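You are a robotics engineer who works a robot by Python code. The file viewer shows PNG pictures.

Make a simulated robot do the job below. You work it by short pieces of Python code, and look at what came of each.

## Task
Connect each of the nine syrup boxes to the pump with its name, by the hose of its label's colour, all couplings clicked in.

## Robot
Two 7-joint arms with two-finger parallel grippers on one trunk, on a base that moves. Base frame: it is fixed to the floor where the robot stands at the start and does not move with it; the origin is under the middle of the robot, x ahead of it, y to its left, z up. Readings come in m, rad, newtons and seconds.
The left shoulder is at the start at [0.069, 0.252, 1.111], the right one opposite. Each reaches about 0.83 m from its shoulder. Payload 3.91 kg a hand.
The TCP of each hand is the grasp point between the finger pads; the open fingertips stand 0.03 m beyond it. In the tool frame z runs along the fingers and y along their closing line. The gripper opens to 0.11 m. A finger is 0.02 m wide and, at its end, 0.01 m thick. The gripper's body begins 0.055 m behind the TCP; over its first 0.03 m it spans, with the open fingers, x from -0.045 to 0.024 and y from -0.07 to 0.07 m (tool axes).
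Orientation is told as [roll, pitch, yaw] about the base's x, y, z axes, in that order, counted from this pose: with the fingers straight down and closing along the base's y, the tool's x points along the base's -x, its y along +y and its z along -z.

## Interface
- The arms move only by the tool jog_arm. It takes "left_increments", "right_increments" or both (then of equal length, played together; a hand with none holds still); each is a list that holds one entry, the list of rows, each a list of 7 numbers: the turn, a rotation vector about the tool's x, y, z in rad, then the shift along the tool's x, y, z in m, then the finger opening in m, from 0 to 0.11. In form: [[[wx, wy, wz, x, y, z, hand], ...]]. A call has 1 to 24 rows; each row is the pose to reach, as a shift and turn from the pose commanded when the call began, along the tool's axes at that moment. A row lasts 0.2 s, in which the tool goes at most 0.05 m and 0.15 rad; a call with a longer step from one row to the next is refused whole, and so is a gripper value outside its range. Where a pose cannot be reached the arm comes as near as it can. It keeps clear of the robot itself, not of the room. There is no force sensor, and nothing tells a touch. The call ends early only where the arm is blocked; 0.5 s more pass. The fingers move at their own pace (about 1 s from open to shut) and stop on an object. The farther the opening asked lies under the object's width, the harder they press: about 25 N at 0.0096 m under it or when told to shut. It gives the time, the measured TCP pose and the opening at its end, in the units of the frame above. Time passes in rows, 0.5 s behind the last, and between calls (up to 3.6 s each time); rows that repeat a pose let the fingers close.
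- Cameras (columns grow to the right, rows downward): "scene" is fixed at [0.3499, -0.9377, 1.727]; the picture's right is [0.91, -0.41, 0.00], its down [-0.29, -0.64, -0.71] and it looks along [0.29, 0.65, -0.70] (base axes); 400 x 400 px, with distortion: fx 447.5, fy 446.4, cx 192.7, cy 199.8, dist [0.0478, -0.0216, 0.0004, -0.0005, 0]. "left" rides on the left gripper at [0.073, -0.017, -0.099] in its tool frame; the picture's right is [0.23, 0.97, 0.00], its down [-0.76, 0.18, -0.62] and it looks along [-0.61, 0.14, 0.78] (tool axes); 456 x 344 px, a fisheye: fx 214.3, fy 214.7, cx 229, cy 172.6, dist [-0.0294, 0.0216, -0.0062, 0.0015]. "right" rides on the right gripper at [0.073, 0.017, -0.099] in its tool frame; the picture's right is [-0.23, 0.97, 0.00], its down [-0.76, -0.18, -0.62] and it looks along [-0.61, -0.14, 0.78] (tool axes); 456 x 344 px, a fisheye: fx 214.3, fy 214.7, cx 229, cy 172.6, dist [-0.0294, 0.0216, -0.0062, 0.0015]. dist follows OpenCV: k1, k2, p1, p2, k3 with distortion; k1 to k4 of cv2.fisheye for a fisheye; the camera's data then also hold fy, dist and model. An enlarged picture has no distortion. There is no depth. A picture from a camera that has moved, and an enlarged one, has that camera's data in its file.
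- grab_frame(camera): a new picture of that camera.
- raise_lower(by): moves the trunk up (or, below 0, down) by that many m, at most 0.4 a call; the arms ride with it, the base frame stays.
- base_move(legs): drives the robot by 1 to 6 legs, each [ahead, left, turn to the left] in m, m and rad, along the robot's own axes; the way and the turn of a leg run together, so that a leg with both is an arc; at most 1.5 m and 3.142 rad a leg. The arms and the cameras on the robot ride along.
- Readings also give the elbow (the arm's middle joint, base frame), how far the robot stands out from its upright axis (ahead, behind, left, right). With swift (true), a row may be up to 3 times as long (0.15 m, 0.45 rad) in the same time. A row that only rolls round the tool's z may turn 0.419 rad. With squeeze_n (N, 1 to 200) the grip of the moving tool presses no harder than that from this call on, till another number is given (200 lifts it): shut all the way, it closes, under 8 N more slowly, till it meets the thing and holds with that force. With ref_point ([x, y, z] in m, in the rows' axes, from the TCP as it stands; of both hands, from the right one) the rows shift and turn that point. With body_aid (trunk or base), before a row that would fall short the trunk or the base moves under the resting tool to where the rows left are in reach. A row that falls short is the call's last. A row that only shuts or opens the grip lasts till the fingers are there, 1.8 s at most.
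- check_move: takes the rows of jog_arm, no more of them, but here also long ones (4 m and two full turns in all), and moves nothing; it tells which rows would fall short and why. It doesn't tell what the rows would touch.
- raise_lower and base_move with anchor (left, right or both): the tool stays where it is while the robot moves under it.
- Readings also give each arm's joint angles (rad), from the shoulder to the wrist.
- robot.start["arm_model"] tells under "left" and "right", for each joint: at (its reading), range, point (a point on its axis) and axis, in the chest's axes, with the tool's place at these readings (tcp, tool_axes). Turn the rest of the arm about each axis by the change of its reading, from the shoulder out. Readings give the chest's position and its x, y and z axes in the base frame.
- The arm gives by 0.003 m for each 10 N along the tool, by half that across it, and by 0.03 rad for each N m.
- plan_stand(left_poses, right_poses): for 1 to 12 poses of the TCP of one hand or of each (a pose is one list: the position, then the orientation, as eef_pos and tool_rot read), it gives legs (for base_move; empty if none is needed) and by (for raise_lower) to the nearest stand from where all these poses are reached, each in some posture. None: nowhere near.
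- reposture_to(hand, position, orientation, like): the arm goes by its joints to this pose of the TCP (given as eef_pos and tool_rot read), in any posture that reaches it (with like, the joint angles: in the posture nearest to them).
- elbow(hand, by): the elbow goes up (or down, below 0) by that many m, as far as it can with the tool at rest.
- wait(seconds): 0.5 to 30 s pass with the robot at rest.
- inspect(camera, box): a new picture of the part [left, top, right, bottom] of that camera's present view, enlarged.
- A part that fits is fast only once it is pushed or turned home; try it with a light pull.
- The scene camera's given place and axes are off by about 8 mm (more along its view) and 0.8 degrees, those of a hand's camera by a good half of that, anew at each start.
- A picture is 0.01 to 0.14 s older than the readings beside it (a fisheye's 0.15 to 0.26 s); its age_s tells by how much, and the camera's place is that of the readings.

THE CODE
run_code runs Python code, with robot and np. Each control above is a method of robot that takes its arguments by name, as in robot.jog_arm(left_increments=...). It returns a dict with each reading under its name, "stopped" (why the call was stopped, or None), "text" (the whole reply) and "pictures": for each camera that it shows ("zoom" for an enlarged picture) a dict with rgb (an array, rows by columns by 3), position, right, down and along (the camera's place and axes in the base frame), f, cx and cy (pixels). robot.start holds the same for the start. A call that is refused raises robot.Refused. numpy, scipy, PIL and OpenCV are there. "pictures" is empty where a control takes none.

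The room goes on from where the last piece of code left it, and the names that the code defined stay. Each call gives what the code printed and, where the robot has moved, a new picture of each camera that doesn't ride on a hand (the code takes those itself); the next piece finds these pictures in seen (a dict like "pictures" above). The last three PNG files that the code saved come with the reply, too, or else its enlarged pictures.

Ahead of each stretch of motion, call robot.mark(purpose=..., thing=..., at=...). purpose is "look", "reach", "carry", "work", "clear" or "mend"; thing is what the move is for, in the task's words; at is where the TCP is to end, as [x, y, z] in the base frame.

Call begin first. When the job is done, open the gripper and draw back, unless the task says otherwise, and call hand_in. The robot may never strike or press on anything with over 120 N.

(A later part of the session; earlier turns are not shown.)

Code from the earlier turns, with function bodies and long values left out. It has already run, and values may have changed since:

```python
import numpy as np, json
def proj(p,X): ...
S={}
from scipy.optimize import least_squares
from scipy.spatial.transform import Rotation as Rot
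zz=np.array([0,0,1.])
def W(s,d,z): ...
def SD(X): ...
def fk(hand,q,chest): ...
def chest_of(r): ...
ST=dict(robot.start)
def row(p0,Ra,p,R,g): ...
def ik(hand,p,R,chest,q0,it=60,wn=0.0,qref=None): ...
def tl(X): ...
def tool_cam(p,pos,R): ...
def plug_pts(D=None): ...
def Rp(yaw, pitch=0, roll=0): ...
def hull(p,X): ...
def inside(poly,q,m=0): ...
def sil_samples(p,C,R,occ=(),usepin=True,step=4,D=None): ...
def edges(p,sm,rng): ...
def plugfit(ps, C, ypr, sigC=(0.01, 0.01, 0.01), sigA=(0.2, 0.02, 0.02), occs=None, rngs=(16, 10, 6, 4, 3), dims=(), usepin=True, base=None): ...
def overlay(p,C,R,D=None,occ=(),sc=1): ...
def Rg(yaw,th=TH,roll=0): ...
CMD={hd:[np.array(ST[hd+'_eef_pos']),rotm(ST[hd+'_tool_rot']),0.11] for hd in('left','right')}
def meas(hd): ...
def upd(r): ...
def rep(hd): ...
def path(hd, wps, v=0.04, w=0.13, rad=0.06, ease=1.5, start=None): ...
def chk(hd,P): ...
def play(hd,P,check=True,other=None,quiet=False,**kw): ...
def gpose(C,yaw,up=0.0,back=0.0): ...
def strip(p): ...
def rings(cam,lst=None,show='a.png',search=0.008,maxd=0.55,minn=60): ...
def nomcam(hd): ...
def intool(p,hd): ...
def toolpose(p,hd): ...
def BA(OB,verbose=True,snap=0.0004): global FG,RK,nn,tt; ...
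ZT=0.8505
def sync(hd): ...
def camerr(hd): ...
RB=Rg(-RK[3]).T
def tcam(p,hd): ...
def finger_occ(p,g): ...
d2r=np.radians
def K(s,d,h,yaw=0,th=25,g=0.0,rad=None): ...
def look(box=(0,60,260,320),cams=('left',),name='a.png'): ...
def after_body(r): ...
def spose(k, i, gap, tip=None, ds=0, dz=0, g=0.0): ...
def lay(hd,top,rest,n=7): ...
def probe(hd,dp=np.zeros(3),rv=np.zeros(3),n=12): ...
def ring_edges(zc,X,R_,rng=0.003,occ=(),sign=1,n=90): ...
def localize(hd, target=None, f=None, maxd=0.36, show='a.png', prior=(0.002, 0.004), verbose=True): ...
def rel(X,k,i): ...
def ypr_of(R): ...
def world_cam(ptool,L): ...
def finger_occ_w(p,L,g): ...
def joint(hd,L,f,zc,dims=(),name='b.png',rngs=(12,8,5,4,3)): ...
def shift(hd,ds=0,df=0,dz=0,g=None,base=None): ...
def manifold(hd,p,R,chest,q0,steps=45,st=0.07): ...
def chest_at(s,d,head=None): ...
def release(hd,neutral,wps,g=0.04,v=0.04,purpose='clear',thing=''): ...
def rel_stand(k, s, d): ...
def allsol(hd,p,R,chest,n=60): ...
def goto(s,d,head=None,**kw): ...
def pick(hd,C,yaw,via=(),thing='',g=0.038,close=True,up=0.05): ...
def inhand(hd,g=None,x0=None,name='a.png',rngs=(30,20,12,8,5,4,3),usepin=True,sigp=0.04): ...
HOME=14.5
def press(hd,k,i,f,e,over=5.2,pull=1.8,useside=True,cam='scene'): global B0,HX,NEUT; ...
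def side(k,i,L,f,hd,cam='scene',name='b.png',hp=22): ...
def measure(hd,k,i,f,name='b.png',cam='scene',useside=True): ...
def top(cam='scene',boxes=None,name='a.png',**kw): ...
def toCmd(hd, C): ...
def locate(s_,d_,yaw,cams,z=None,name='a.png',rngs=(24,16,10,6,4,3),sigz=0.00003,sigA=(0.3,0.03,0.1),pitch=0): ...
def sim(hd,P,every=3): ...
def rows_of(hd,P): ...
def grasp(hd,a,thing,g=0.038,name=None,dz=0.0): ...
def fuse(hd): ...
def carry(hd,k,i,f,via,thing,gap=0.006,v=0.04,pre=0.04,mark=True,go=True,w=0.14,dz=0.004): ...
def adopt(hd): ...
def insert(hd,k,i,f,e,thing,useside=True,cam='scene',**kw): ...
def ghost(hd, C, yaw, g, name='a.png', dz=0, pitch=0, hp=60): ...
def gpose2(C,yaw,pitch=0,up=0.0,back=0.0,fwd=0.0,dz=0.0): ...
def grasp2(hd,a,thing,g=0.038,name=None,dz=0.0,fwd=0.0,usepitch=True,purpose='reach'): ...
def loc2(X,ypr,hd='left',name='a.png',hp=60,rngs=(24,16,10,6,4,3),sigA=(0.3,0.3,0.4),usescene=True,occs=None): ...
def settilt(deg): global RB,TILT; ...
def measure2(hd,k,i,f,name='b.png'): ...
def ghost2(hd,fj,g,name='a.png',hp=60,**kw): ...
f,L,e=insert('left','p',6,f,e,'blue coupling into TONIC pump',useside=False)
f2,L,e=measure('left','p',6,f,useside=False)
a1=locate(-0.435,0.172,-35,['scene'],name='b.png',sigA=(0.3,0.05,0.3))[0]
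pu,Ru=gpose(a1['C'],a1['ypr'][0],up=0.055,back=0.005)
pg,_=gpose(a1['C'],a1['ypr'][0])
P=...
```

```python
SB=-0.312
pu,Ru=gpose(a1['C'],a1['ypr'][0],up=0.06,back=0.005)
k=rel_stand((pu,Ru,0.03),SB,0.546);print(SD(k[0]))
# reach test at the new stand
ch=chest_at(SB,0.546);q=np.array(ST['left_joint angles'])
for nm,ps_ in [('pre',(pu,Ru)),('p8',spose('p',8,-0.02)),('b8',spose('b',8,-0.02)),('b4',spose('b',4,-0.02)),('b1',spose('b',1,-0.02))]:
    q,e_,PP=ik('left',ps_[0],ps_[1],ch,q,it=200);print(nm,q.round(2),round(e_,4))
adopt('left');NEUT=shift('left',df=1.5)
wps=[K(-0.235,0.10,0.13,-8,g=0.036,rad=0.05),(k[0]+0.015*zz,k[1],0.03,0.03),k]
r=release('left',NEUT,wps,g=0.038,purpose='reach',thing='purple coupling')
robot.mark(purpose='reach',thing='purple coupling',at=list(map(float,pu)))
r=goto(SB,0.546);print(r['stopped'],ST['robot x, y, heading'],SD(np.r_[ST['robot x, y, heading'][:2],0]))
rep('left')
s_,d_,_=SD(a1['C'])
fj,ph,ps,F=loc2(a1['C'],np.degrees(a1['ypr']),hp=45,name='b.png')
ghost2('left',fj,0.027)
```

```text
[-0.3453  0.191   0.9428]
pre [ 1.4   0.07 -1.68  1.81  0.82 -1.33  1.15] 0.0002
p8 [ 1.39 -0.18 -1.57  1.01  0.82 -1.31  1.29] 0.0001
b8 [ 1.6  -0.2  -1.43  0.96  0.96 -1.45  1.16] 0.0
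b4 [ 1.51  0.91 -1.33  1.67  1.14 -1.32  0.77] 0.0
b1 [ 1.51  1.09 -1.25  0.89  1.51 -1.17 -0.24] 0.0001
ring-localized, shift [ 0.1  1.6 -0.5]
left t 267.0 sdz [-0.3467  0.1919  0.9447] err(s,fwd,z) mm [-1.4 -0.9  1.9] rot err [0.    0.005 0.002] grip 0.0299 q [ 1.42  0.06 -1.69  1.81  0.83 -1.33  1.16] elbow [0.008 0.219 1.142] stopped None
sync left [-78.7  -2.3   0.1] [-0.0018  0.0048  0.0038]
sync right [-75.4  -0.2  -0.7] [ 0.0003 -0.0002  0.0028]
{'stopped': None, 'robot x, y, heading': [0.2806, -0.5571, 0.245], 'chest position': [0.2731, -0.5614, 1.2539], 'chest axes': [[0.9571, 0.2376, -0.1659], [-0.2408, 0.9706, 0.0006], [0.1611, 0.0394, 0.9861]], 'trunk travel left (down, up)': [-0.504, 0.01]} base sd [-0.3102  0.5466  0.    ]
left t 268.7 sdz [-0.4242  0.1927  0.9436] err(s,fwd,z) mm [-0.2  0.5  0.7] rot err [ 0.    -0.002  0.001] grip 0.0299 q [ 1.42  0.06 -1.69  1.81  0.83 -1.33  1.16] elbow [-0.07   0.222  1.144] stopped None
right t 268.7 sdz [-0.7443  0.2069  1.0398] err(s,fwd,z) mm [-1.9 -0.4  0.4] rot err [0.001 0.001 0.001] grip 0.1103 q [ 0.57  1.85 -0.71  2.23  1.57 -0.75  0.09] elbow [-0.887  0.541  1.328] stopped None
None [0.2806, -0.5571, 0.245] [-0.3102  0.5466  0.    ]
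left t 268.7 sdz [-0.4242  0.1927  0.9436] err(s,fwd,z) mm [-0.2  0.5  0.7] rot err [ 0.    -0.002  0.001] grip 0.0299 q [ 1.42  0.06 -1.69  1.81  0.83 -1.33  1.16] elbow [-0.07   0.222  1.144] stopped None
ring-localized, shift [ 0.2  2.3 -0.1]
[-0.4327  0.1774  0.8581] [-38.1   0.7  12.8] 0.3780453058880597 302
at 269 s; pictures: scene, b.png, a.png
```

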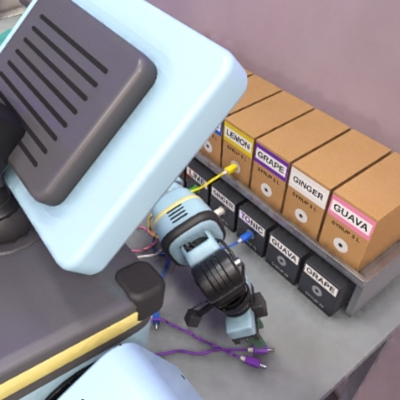

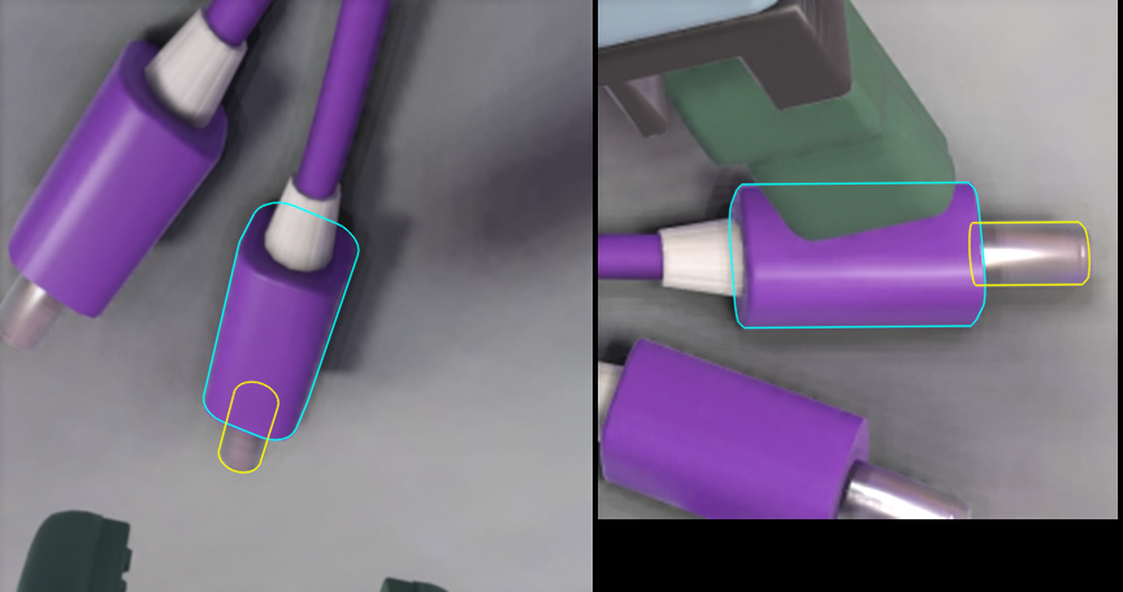

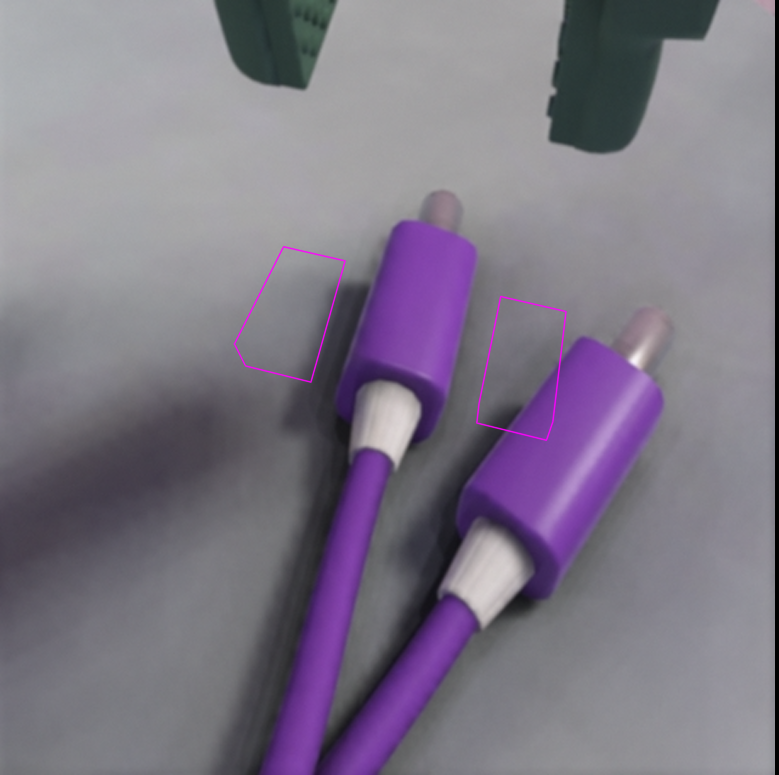

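```python
def grasp3(hd,a,thing,g=0.025,ahead=0.010,name=None,dz=0.0,fwd=0.0,pitch=0.0,side=0.0,purpose='reach'):
    adopt(hd);yw=a['ypr'][0];fw=Rp(yw)[:,0];lf=Rp(yw)[:,1]
    p,R=gpose2(a['C'],yw,pitch,fwd=fwd,dz=dz)
    P=path(hd,[(p+0.028*zz+ahead*fw+side*lf,R,g,0.012),(p+0.002*zz+ahead*fw+side*lf,R,g,0.005),(p,R,g)],v=0.018,ease=1.5)+[(p,R,g),(p,R,0.0)]
    robot.mark(purpose=purpose,thing=thing,at=list(map(float,p)))
    r=play(hd,P);S[hd]=robot.grab_frame(camera=hd)['pictures'][hd]
    return inhand(hd,name=name)
fj['C'][2]=ZT+0.0083
f=grasp3('left',fj,'purple coupling',g=0.026,name='c.png',side=0.001)
ok=0.0138<ST['left_grip_width']<0.0168 and f['med']<0.7
if ok:
    via=[K(-0.423,0.165,0.08,-25,rad=0.03)]
    r=carry('left','p',8,f,via,'purple coupling to GRAPE pump',v=0.03)
    if r is not None and ST['left_grip_width']>0.013: f,L,e=measure('left','p',8,f,useside=False)
look((100,180,320,400),cams=('left',),name='a.png')
```

```text
left t 271.0 sdz [-0.4261  0.1872  0.885 ] err(s,fwd,z) mm [-1.   0.1  1.9] rot err [-0.     0.004 -0.001] grip 0.0151 q [ 1.31  0.05 -1.75  1.7   0.72 -1.24  1.14] elbow [-0.072  0.232  1.11 ] stopped None
in hand: centre(fwd,left,up) [ 12.5   -0.22 -25.8 ] ypr [-0.2 -0.2  5. ] tip [ 41.8   -0.31 -25.92] med 0.50 n 113
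9 rows
left t 273.1 sdz [-0.4268  0.0473  0.9275] err(s,fwd,z) mm [-3.8  0.5  1.8] rot err [-0.002  0.002 -0.004] grip 0.0151 q [ 1.37 -0.14 -1.56  1.16  0.79 -1.38  1.37] elbow [-0.139  0.232  1.138] stopped None
cam-derived err (s,fwd,z) [-4.09  0.66  0.03] [-0.0001  0.0021 -0.0024]
in hand: centre(fwd,left,up) [ 12.6   -0.15 -25.85] ypr [-0.  -0.1  5.1] tip [ 41.9   -0.15 -25.92] med 0.46 n 113
hand-only tip rel [-1.69 -6.41  0.44] depth_eq -5.6 tool ypr [-0.22 -0.16 -0.02] ex [ 2.7  0.5 -0.9  1.  -1.4  0. ] [('p', 6, 62), ('p', 7, 90), ('p', 8, 25), ('p', 8, 18)]
TIP REL [-1.69 -6.41  0.44]
at 273 s; pictures: scene, c.png, b.png, a.png
```

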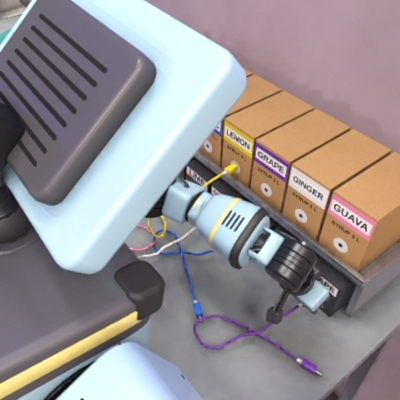

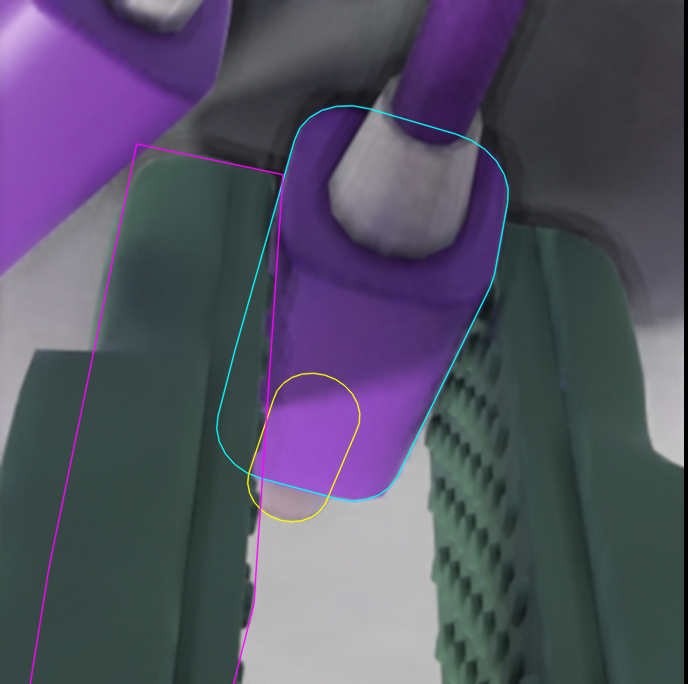

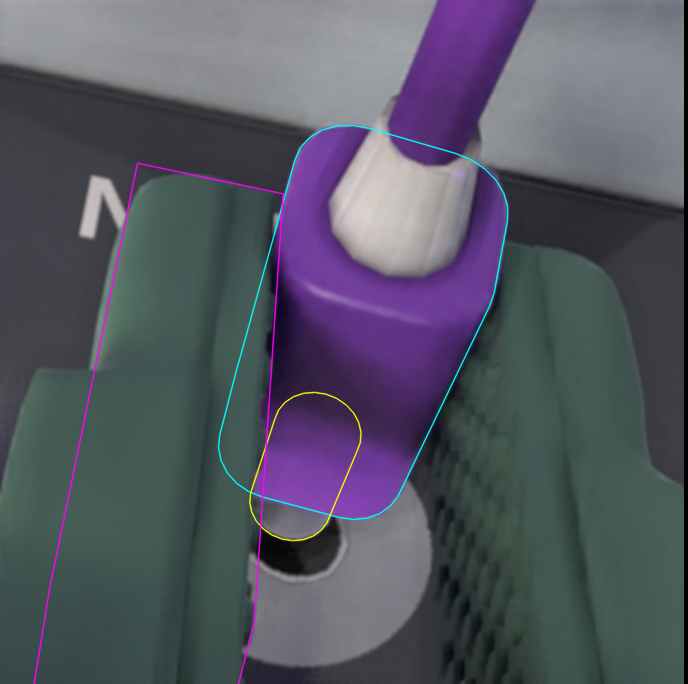

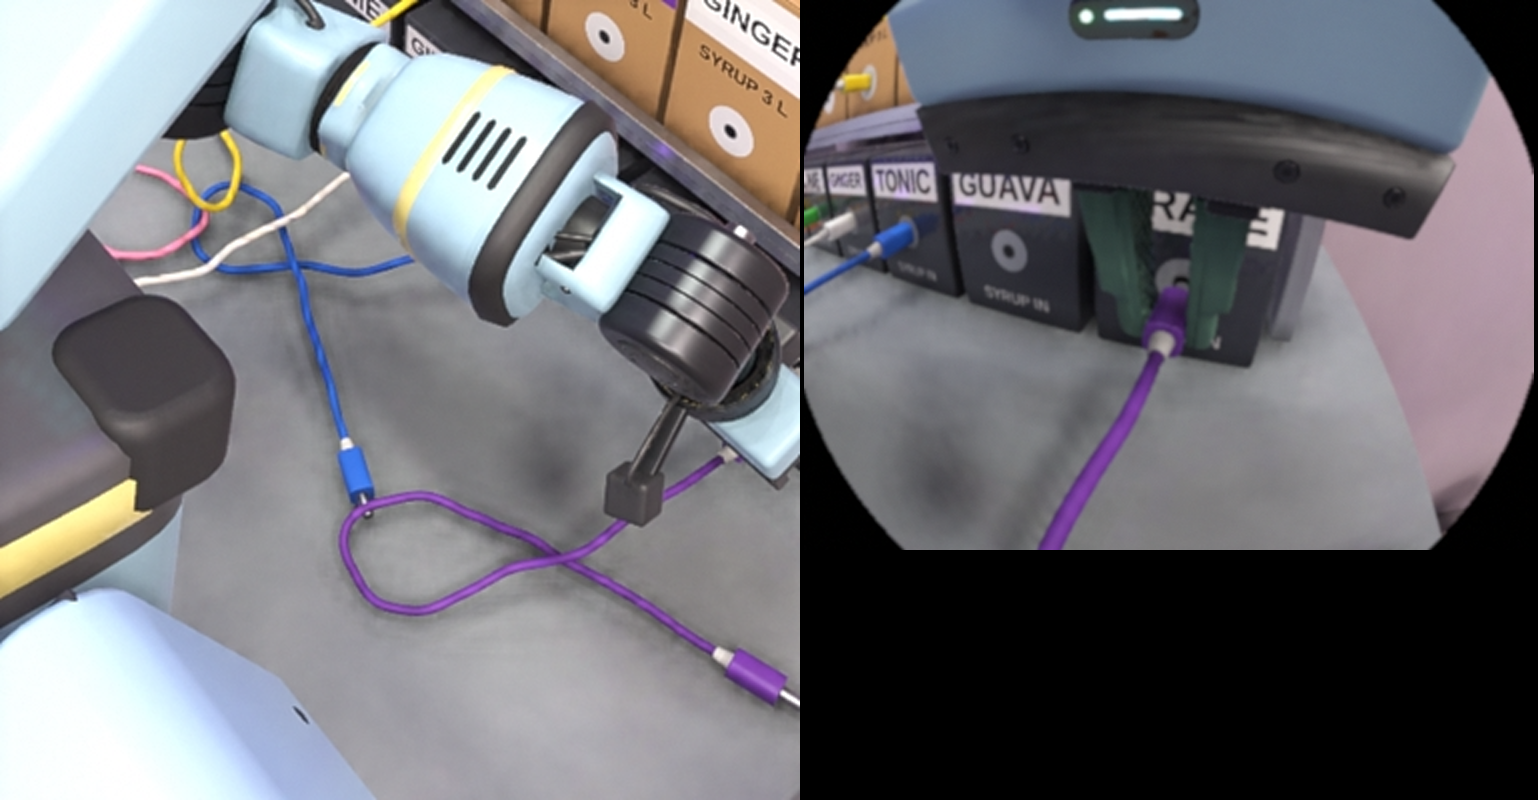

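```python
def insert2(hd,k,i,f,e,thing,over=5.2,pull=2.4):
    global NEUT
    B0=shift(hd,-e[0],0,-e[2]+0.2);gap=-e[1]
    robot.mark(purpose='work',thing=thing,at=list(map(float,shift(hd,df=gap+HOME,base=B0)[0])))
    xs=[max(0,gap-3.5),gap-1,gap+2,gap+4.5,gap+6]
    if np.hypot(e[0],e[2])>2.5: xs=[xs[0]]+xs
    r=play(hd,[shift(hd,df=x,base=B0) for x in xs],check=False,quiet=True)
    f0=f;f,L,e=measure(hd,k,i,f,useside=False);t0=rel(L['p'],k,i)[1]
    e0=rel(L['p']+L['R']@f0['tip'],k,i);d0=(e[1]+e0[1])/2
    if d0<2.5 or r['stopped'] or ypr_of(L['R']@RB)[1]<-0.65:
        print('CHECK: entry doubtful',d0);return f,L,e
    B0=shift(hd,0,0,float(np.clip(-e[2],-0.5,0.5)));HX=HOME-(d0+6)/2
    xs=[x for x in (HX-7,HX-3) if x>1.5]+[HX+0.5,HX+over*0.7+0.4,HX+over+0.6,HX+over+0.6,HX+1,HX-pull,HX-pull]
    r=play(hd,[shift(hd,df=x,base=B0) for x in xs],check=False)
    f,L,e=measure(hd,k,i,f,useside=False);t1=rel(L['p'],k,i)[1]
    print('PULL: hand advanced %.1f, commanded %.1f -> held back by %.1f mm'%(t1-t0,HX-pull,t1-t0-HX+pull))
    return f,L,e
f,L,e=insert2('left','p',8,f,e,'purple coupling into GRAPE pump')
top(name='a.png')
```

```text
in hand: centre(fwd,left,up) [ 12.81  -0.16 -26.02] ypr [-0.3  0.5  4.6] tip [ 42.11  -0.29 -25.77] med 0.53 n 113
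hand-only tip rel [-0.09  4.73 -0.14] depth_eq 4.5 tool ypr [-0.36 -0.36 -0.17] ex [ 1.6 -0.2 -0.4  0.9 -0.2 -0.6] [('p', 6, 61), ('p', 7, 90), ('p', 8, 18)]
TIP REL [-0.09  4.73 -0.14]
left t 276.6 sdz [-0.4239  0.0252  0.9257] err(s,fwd,z) mm [-2.6  3.4  0.1] rot err [-0.006 -0.007 -0.006] grip 0.015 q [ 1.37 -0.16 -1.54  1.07  0.79 -1.34  1.31] elbow [-0.143  0.23   1.139] stopped None
in hand: centre(fwd,left,up) [ 13.3   -0.04 -26.51] ypr [-0.1  1.2  2.9] tip [ 42.6   -0.07 -25.89] med 0.35 n 114
hand-only tip rel [-0.25 15.66 -0.  ] depth_eq 15.7 tool ypr [-0.29  0.07 -0.37] ex [ 1.8 -0.1 -0.9  3.3  1.4  1.4] [('p', 6, 62), ('p', 7, 90), ('p', 8, 15), ('b', 6, 16)]
TIP REL [-0.25 15.66 -0.  ]
PULL: hand advanced 10.2, commanded 6.8 -> held back by 3.5 mm
at 277 s; pictures: scene, b.png, a.png
```

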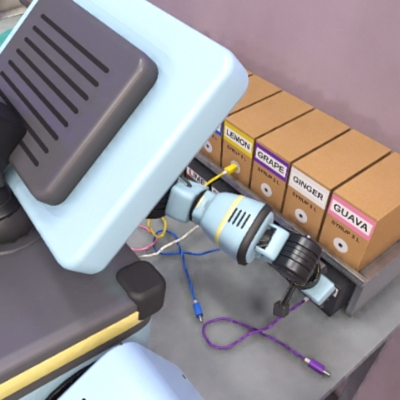

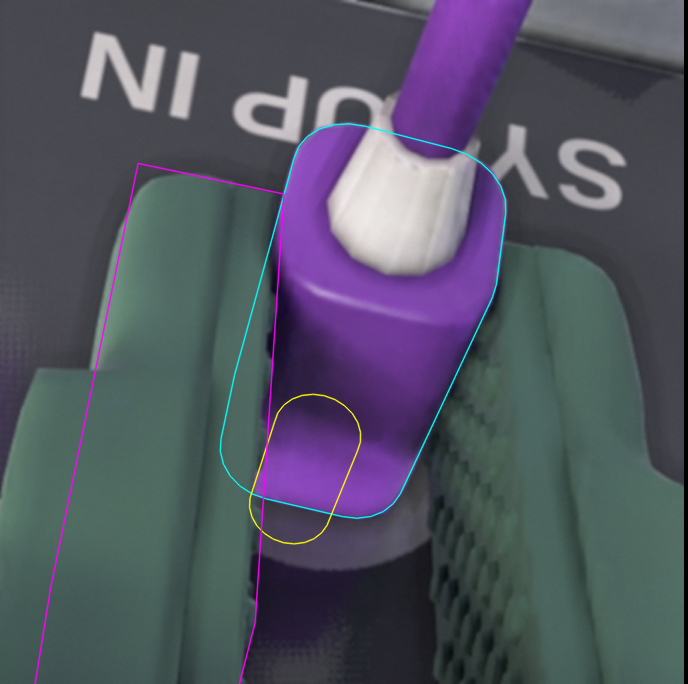

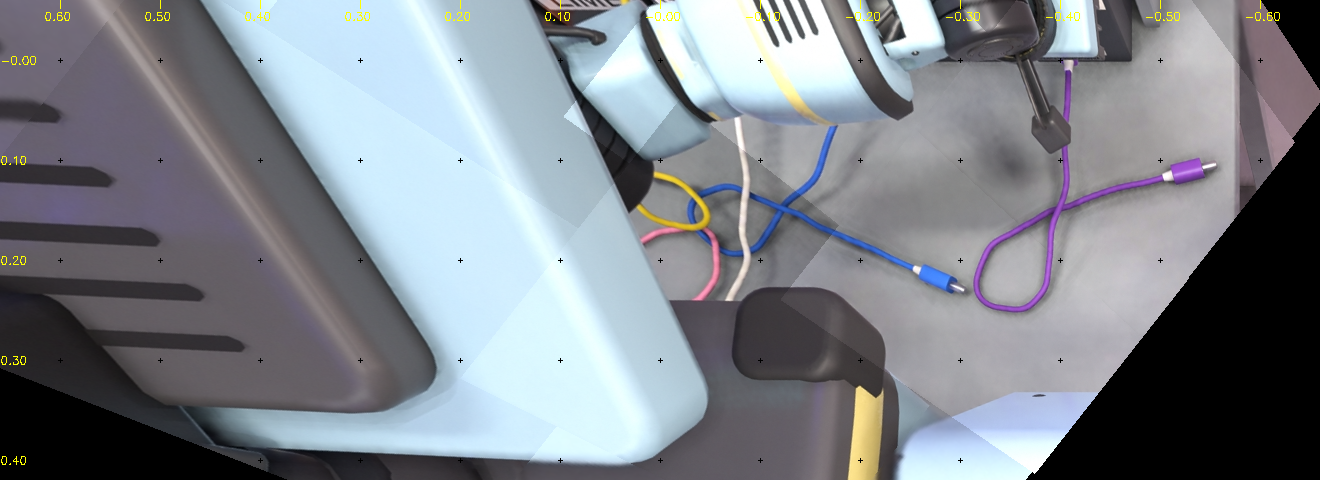

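```python
adopt('left');NEUT=shift('left',df=2.5)
Co=W(0.085,0.228,ZT+0.008)
pu,Ru=gpose(Co,d2r(-88),up=0.06,back=0.005)
wps=[K(-0.39,0.11,0.17,-10,g=0.038,rad=0.06),K(-0.13,0.165,0.27,-55,g=0.034,rad=0.1),K(0.07,0.205,0.2,-85,g=0.03,rad=0.06),(pu,Ru,0.03)]
r=release('left',NEUT,wps,g=0.038,purpose='reach',thing='free orange coupling')
a=locate(0.085,0.228,-88,['left'],name='b.png',sigA=(0.3,0.05,0.3))[0]
look((60,140,300,380),cams=('left',),name='c.png')
ghost('left',a['C'],a['ypr'][0],0.028,name='a.png')
```

```text
ring-localized, shift [-0.2 -0.  -0.1]
left t 281.6 sdz [0.1017 0.2301 0.9435] err(s,fwd,z) mm [-0.8 -1.4  0.7] rot err [-0.005 -0.    -0.   ] grip 0.0303 q [ 1.12  1.55 -1.37  1.94  1.86 -1.03 -1.32] elbow [0.275 0.504 1.234] stopped None
left plug [0.0858 0.2297 0.8585] ypr [-88.7  -1.1   5.6] med 0.31 n 121
at 282 s; pictures: scene, b.png, c.png, a.png
```

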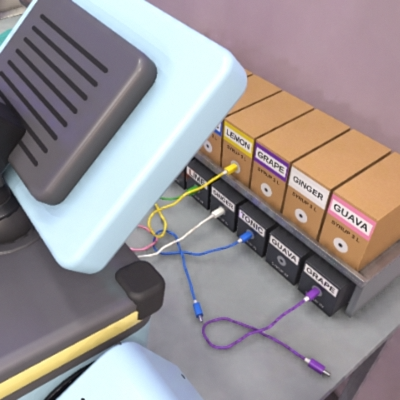

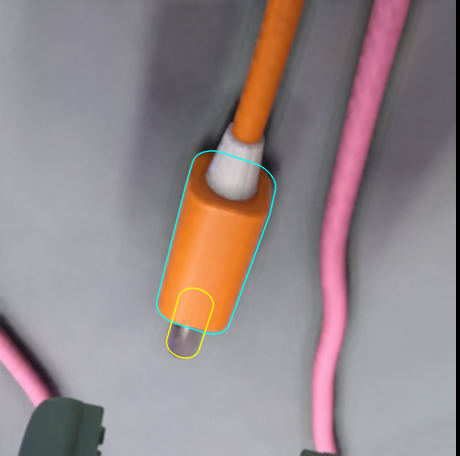

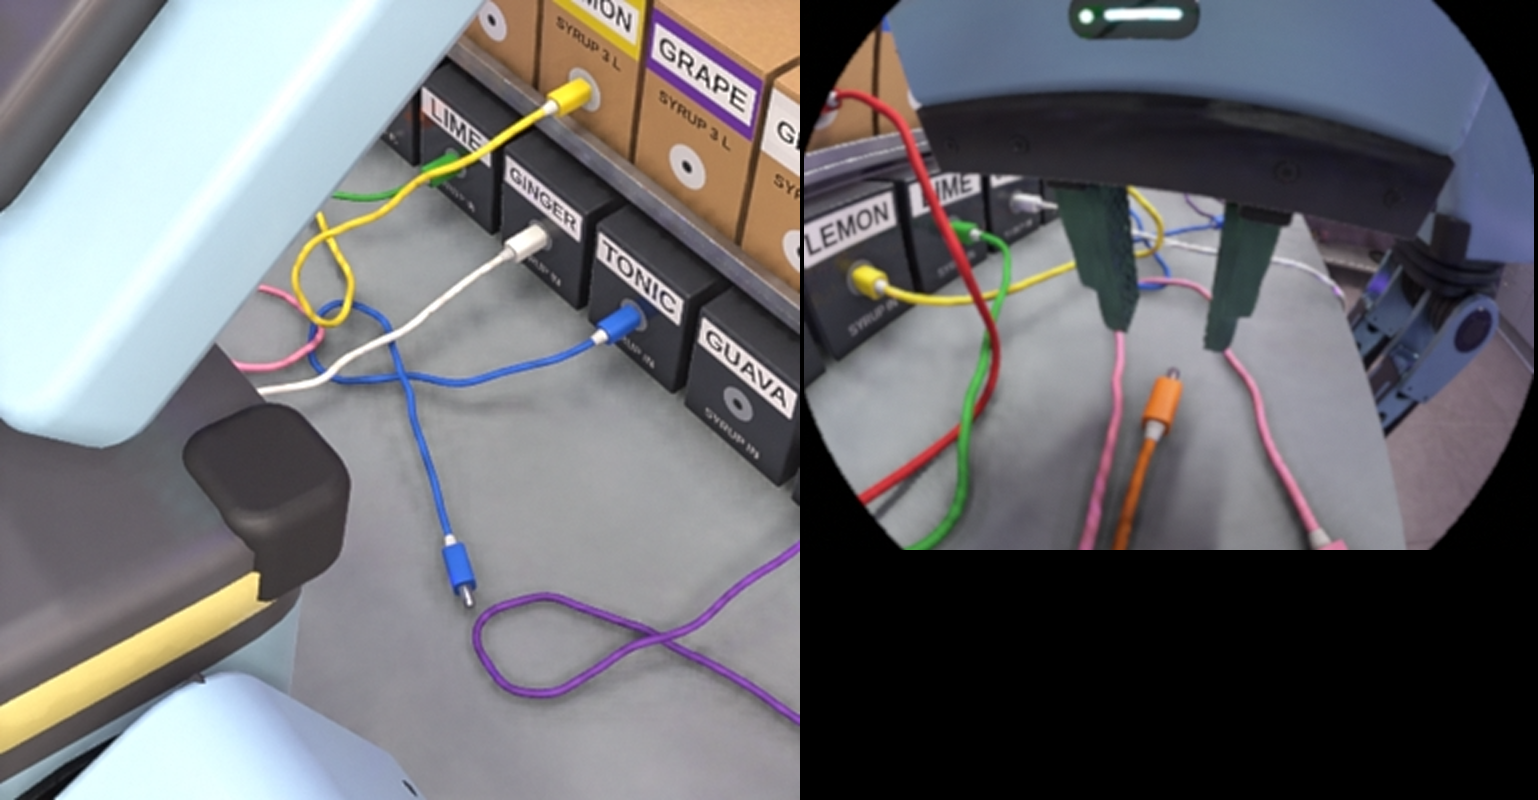

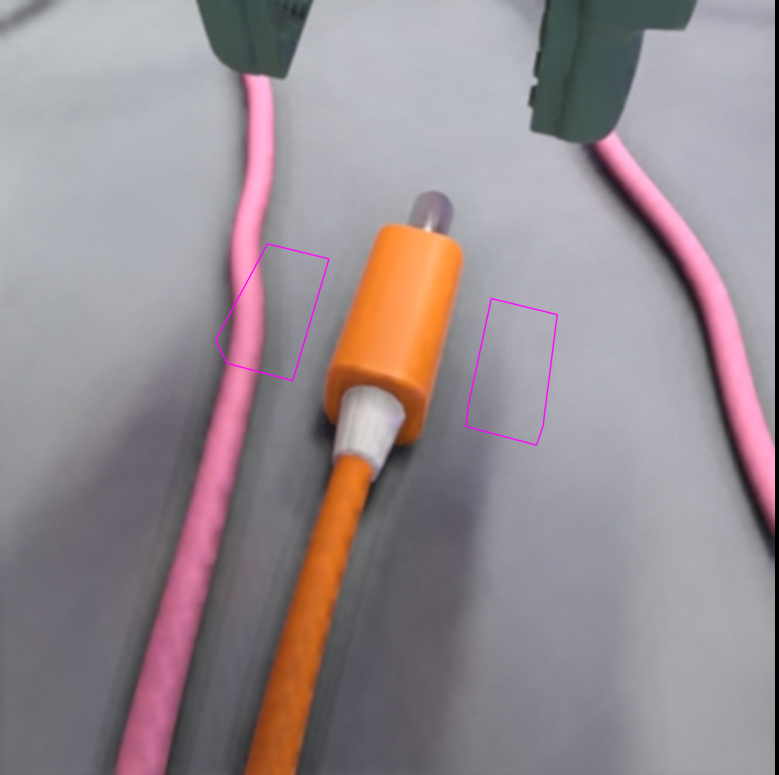

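```python
f=grasp3('left',a,'free orange coupling',g=0.025,ahead=0.011,name='c.png',side=-0.001,dz=-0.0003)
ok=0.0138<ST['left_grip_width']<0.0165 and f['med']<0.7 and (RB.T@f['C'])[2]>-0.0268
if ok:
    via=[K(0.125,0.225,0.12,-75,rad=0.05),K(0.26,0.17,0.245,-28,rad=0.07),K(0.313,0.10,0.225,-3,rad=0.04)]
    r=carry('left','b',1,f,via,'orange coupling to ORANGE box',v=0.035)
    if r is not None and ST['left_grip_width']>0.013: f,L,e=measure('left','b',1,f,useside=False)
look((100,180,320,400),cams=('left',),name='a.png')
```

```text
left t 283.6 sdz [0.098  0.2308 0.8833] err(s,fwd,z) mm [-0.3 -0.8  0.8] rot err [-0.003 -0.001  0.003] grip 0.015 q [ 1.02  1.47 -1.42  1.86  1.82 -0.91 -1.38] elbow [0.269 0.484 1.21 ] stopped None
in hand: centre(fwd,left,up) [ 17.43  -0.4  -23.37] ypr [-0.3  3.5  2.1] tip [ 46.67  -0.54 -21.57] med 0.39 n 99
17 rows
left t 287.4 sdz [0.3195 0.0176 1.0527] err(s,fwd,z) mm [1.5 0.3 1.6] rot err [ 0.    -0.002 -0.002] grip 0.015 q [ 1.39  1.21 -1.13  1.08  1.48 -1.18 -0.17] elbow [0.244 0.399 1.216] stopped None
cam-derived err (s,fwd,z) [ 0.69 -1.84  1.13] [-0.0001 -0.0007 -0.0014]
in hand: centre(fwd,left,up) [ 17.81  -0.28 -23.71] ypr [-0.   4.   2.9] tip [ 47.04  -0.28 -21.65] med 0.40 n 100
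hand-only tip rel [ 1.54 -7.08  1.01] depth_eq -5.1 tool ypr [-0.15  0.12 -0.08] ex [ 0.9  0.   0.5 -1.2 -1.8 -0.7] [('p', 0, 67), ('p', 1, 69), ('p', 2, 64), ('p', 3, 57), ('b', 0, 71), ('b', 1, 30), ('b', 2, 71), ('b', 3, 72)]
TIP REL [ 1.54 -7.08  1.01]
at 288 s; pictures: scene, c.png, b.png, a.png
```

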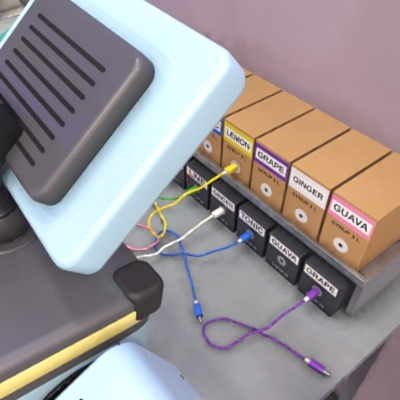

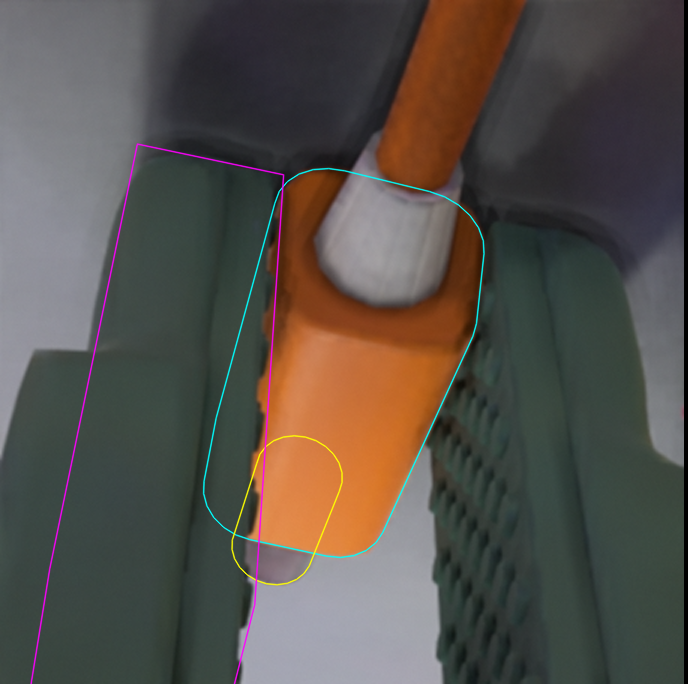

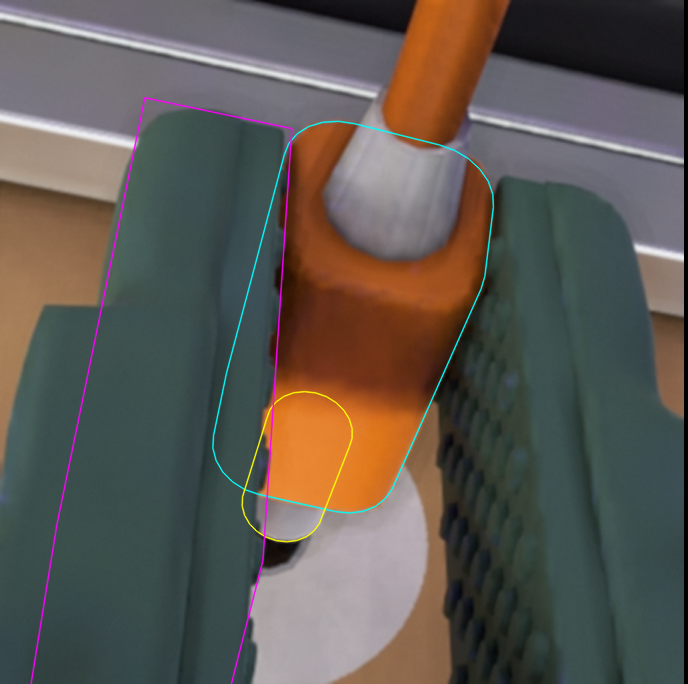

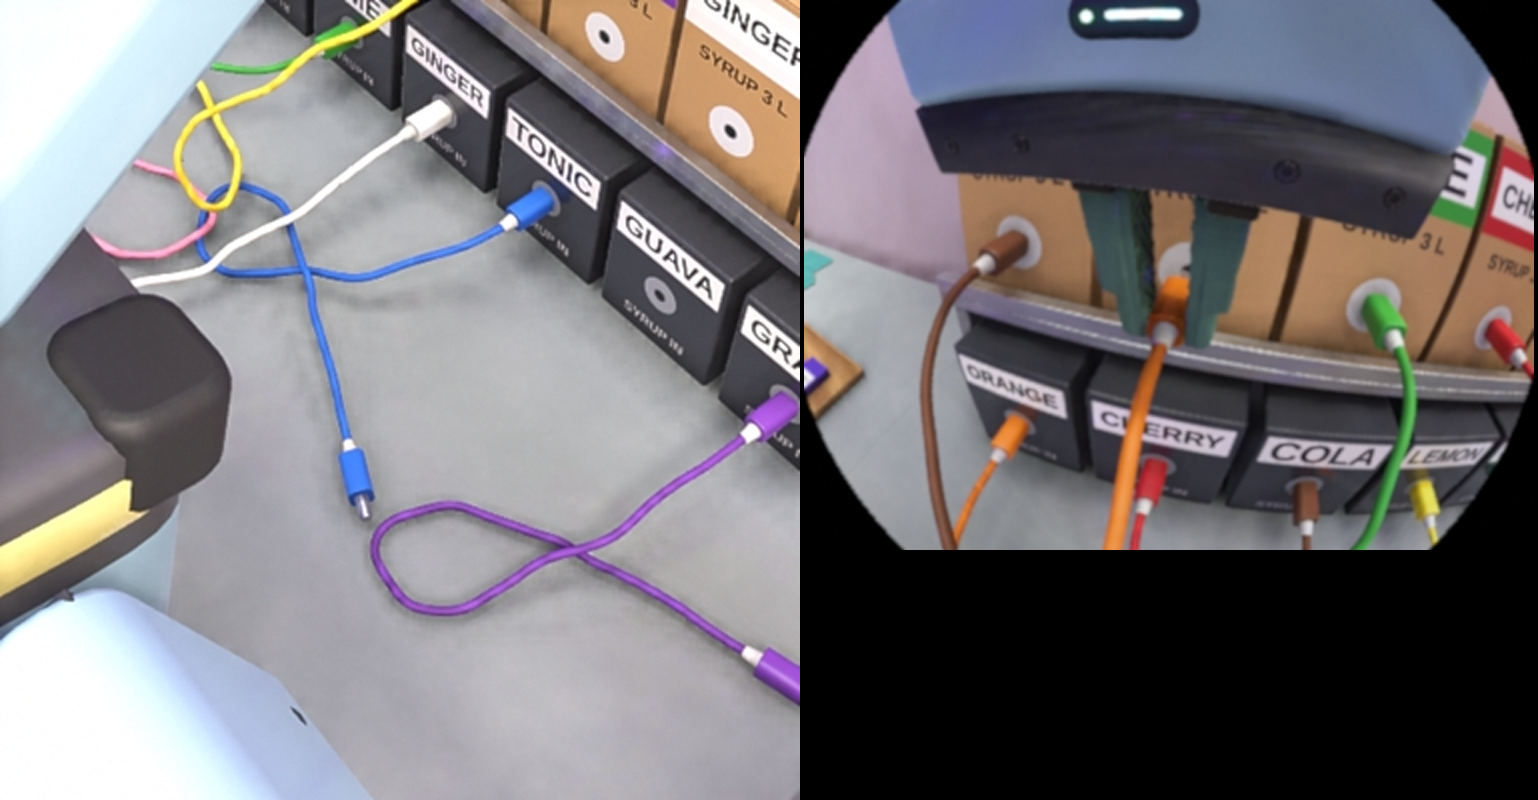

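```python
def insert2(hd,k,i,f,e,thing,over=5.2,pull=2.4,dp=0.0):
    base=tuple(CMD[hd])
    if dp:
        p,R,g=base;X=p+R@f['tip'];Q=Rot.from_rotvec(Rp(0)[:,1]*d2r(dp)).as_matrix()  # nose down by dp
        base=(X-Q@R@f['tip'],Q@R,g);settilt(TILT-dp);f=dict(f);f['ypr']=np.array(f['ypr'])-[0,d2r(dp),0]
    B0=shift(hd,-e[0],0,-e[2]+0.2,base=base);gap=-e[1]
    robot.mark(purpose='work',thing=thing,at=list(map(float,shift(hd,df=gap+HOME,base=B0)[0])))
    xs=[max(0,gap-3.5),gap-1,gap+2,gap+4.5,gap+6]
    if np.hypot(e[0],e[2])>2.5: xs=[xs[0]]+xs
    r=play(hd,[shift(hd,df=x,base=B0) for x in xs],check=False,quiet=True)
    f0=f;f,L,e=measure(hd,k,i,f,useside=False);t0=rel(L['p'],k,i)[1]
    e0=rel(L['p']+L['R']@f0['tip'],k,i);d0=(e[1]+e0[1])/2
    if d0<2.5 or r['stopped'] or ypr_of(L['R']@RB)[1]<-0.65:
        print('CHECK: entry doubtful',d0);return f,L,e
    B0=shift(hd,0,0,float(np.clip(-e[2],-0.5,0.5)));HX=HOME-(d0+6)/2
    xs=[x for x in (HX-7,HX-3) if x>1.5]+[HX+0.5,HX+over*0.7+0.4,HX+over+0.6,HX+over+0.6,HX+1,HX-pull,HX-pull]
    r=play(hd,[shift(hd,df=x,base=B0) for x in xs],check=False)
    f,L,e=measure(hd,k,i,f,useside=False);t1=rel(L['p'],k,i)[1]
    print('PULL: hand advanced %.1f, commanded %.1f -> held back by %.1f mm'%(t1-t0,HX-pull,t1-t0-HX+pull))
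    return f,L,e
Q=Rot.from_rotvec(Rp(0)[:,1]*d2r(2.5)).as_matrix();assert np.allclose(Q@Rg(0,d2r(25)),Rg(0,d2r(22.5)),atol=1e-6)
f,L,e=insert2('left','b',1,f,e,'orange coupling into ORANGE box',dp=2.5)
```

```text
in hand: centre(fwd,left,up) [ 16.25  -0.38 -24.06] ypr [0.3 0.7 3.5] tip [ 45.55  -0.25 -23.68] med 0.48 n 98
hand-only tip rel [ 0.21  2.32 -0.22] depth_eq 1.9 tool ypr [-0.11  0.03 -0.01] ex [ 1.  -1.7 -1.4 -2.3  0.9  0.7] [('p', 0, 67), ('p', 1, 54), ('p', 2, 65), ('p', 3, 39), ('b', 0, 71), ('b', 1, 16), ('b', 2, 71), ('b', 3, 72)]
TIP REL [ 0.21  2.32 -0.22]
left t 290.8 sdz [ 0.3171 -0.0045  1.0537] err(s,fwd,z) mm [0.7 0.5 1.1] rot err [ 0.002 -0.002  0.001] grip 0.0149 q [ 1.45  1.09 -1.13  0.92  1.44 -1.25 -0.22] elbow [0.224 0.36  1.213] stopped None
in hand: centre(fwd,left,up) [ 17.07  -0.18 -24.75] ypr [0.2 2.4 2.3] tip [ 46.35  -0.08 -23.54] med 0.46 n 100
hand-only tip rel [ 0.21 15.26  0.07] depth_eq 15.4 tool ypr [-0.07 -0.22  0.04] ex [ 0.7 -0.2 -0.9  4.8 -1.1  0.1] [('p', 0, 66), ('p', 1, 45), ('p', 2, 64), ('b', 0, 71), ('b', 1, 13), ('b', 2, 71), ('b', 3, 71)]
TIP REL [ 0.21 15.26  0.07]
PULL: hand advanced 12.2, commanded 7.8 -> held back by 4.4 mm
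at 291 s; pictures: scene, b.png
```

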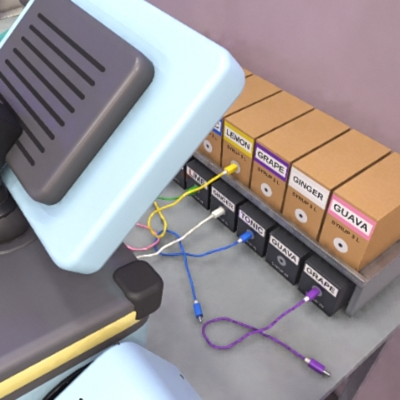

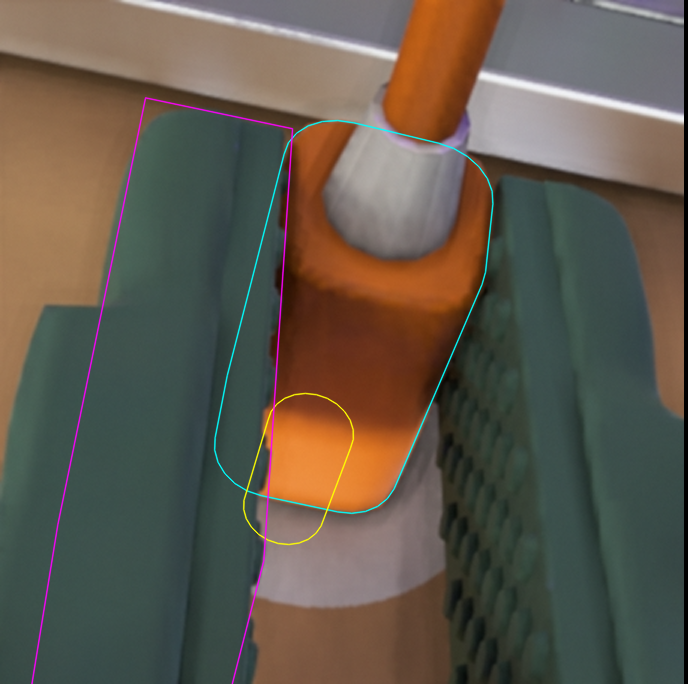

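```python
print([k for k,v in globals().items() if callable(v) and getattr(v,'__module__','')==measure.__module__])
tc=tcam(S['left'],'left')
Fo=dict(p=W(0.1017,0.2301,0.9435),R=Rg(d2r(-88),d2r(25)))
wc=world_cam(tc,Fo)
def bp(p,u,v,z):
    r=least_squares(lambda x:np.array(proj(p,W(x[0],x[1],z)))-[u,v],SD(p['position']+0.15*p['along'])[:2]);return r.x
for (x,y) in [(1325,543),(1310,522),(1280,470),(1260,420),(1235,365),(1160,400)]:
    u=455-((x-804)+.5)/1.6+.5;v=343-(y+.5)/1.6+.5
    print((x,y),bp(wc,u,v,ZT+0.006).round(3))
```

```text
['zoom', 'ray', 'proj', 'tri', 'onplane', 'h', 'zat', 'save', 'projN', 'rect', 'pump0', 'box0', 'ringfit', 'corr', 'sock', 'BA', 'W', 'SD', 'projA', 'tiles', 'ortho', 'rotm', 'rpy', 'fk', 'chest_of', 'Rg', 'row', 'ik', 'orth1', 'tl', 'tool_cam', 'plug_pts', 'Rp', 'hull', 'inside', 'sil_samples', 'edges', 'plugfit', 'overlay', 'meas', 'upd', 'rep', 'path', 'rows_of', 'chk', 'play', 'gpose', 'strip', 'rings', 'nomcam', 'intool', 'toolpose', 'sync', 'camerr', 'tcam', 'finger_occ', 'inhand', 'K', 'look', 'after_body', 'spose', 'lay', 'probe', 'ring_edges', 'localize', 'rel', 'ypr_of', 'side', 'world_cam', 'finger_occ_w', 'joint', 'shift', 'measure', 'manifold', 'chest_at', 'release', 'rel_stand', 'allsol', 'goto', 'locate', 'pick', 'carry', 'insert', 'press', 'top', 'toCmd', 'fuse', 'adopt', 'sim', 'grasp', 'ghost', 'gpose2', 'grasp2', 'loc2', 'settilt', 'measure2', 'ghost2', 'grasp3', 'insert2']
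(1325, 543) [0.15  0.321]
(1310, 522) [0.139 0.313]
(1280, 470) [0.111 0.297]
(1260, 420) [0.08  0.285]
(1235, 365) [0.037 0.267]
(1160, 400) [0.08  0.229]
at 291 s; pictures: none, as the robot has not moved
```

```python
Ca=W(0.161,0.328,ZT+0.008)
def pre25(C,yaw,up=0.06): return gpose2(C,d2r(yaw),0,up=up,back=0.005)
pu,Ru=pre25(Ca,122);pg,_=gpose2(Ca,d2r(122))
wps=[K(0.30,0.10,0.275,10,g=0.038,rad=0.06),K(0.2,0.24,0.25,75,g=0.038,rad=0.08),(pu+0.04*zz,Ru,0.038,0.04),(pu,Ru,0.038)]
P=path('left',wps+[(pg,Ru,0.038)],w=0.14);print(len(P),chk('left',P));sim('left',P,3)
ch=chest_of(ST)
M=manifold('left',pg,Ru,ch,np.array([1.2,1.3,-1.5,2.1,0.6,-1.4,2.8]))
for q in M[::6]: print(q.round(2),SD(fk('left',q,ch)[2][3]).round(2))
```

```text
21 every row is in reach
0 [ 1.43  1.15 -1.13  1.02  1.44 -1.26 -0.16] 0.0 wrist [0.31 0.08 1.24]
3 [ 1.4   1.5  -1.11  1.6   1.4  -1.3   0.36] 0.0 wrist [0.27 0.18 1.29]
6 [ 1.38  1.63 -1.13  1.94  1.26 -1.4   0.99] 0.0 wrist [0.21 0.22 1.29]
9 [ 1.36  1.65 -1.15  2.15  1.19 -1.6   1.55] 0.0 wrist [0.15 0.25 1.27]
12 [ 1.32  1.63 -1.2   2.28  1.19 -1.75  2.09] 0.0 wrist [0.11 0.26 1.25]
15 [ 1.23  1.58 -1.29  2.33  1.21 -1.79  2.62] 0.0 wrist [0.09 0.27 1.19]
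18 [ 1.07  1.49 -1.42  2.26  1.12 -1.65  2.97] 0.0 wrist [0.08 0.28 1.11]
[ 0.75  1.42 -1.22  2.17  1.   -1.58  2.97] [0.27 0.48 1.19]
at 291 s; pictures: scene
```

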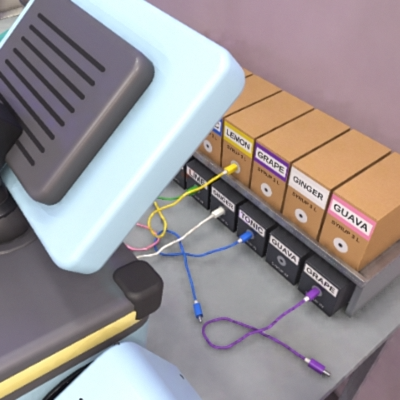

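```python
adopt('left');NEUT=shift('left',df=2.0)
pu,Ru=pre25(Ca,116)
wps=[K(0.30,0.10,0.275,10,g=0.038,rad=0.06),K(0.2,0.24,0.25,72,g=0.038,rad=0.08),(pu+0.04*zz,Ru,0.038,0.04),(pu,Ru,0.038)]
r=release('left',NEUT,wps,g=0.038,purpose='reach',thing='pink coupling')
settilt(25)
a=locate(0.161,0.328,120,['left'],name='b.png',sigA=(0.3,0.05,0.3))[0]
look((100,180,320,400),cams=('left',),name='a.png')
```

```text
ring-localized, shift [-0.8  0.6  0.1]
left t 295.8 sdz [0.1443 0.3219 0.9427] err(s,fwd,z) mm [-1.  -1.6 -0.1] rot err [ 0.004 -0.002  0.002] grip 0.0379 q [ 1.06  1.52 -1.38  2.32  1.09 -1.66  2.9 ] elbow [0.275 0.497 1.227] stopped None
no rings
left plug [0.1625 0.3229 0.8585] ypr [116.2   0.8   5.5] med 0.15 n 125
at 296 s; pictures: scene, b.png, a.png
```

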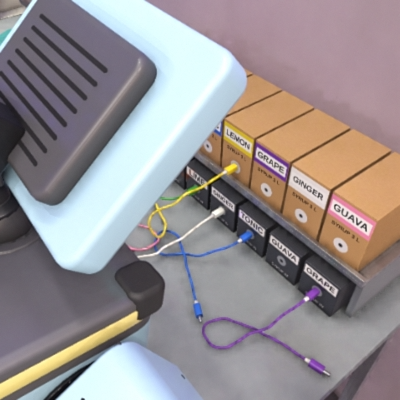

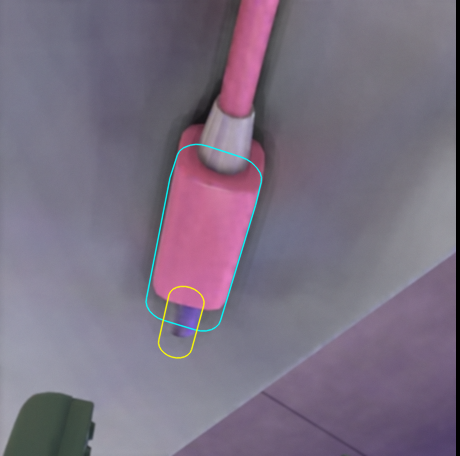

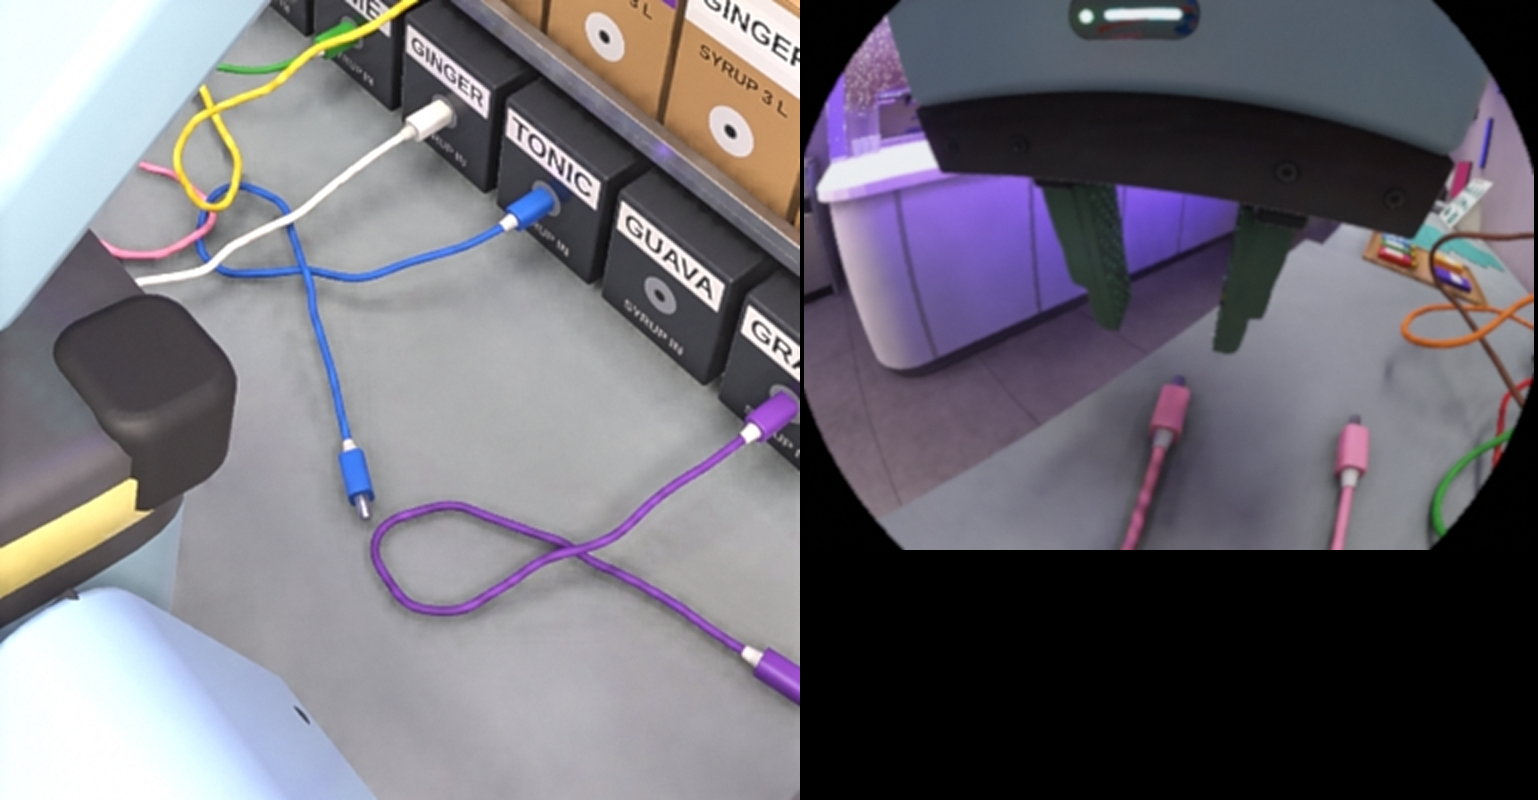

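```python
a=locate(0.157,0.3198,115,['left'],name='b.png',sigA=(0.3,0.05,0.3),rngs=(10,6,4,3))[0]
pg,Rq=gpose(a['C'],a['ypr'][0]);print(chk('left',[(pg,Rq,0.038)]))
```

```text
left plug [0.1581 0.3209 0.8585] ypr [116.5  -4.4   3.5] med 0.34 n 120
every row is in reach
at 296 s; pictures: scene, b.png
```

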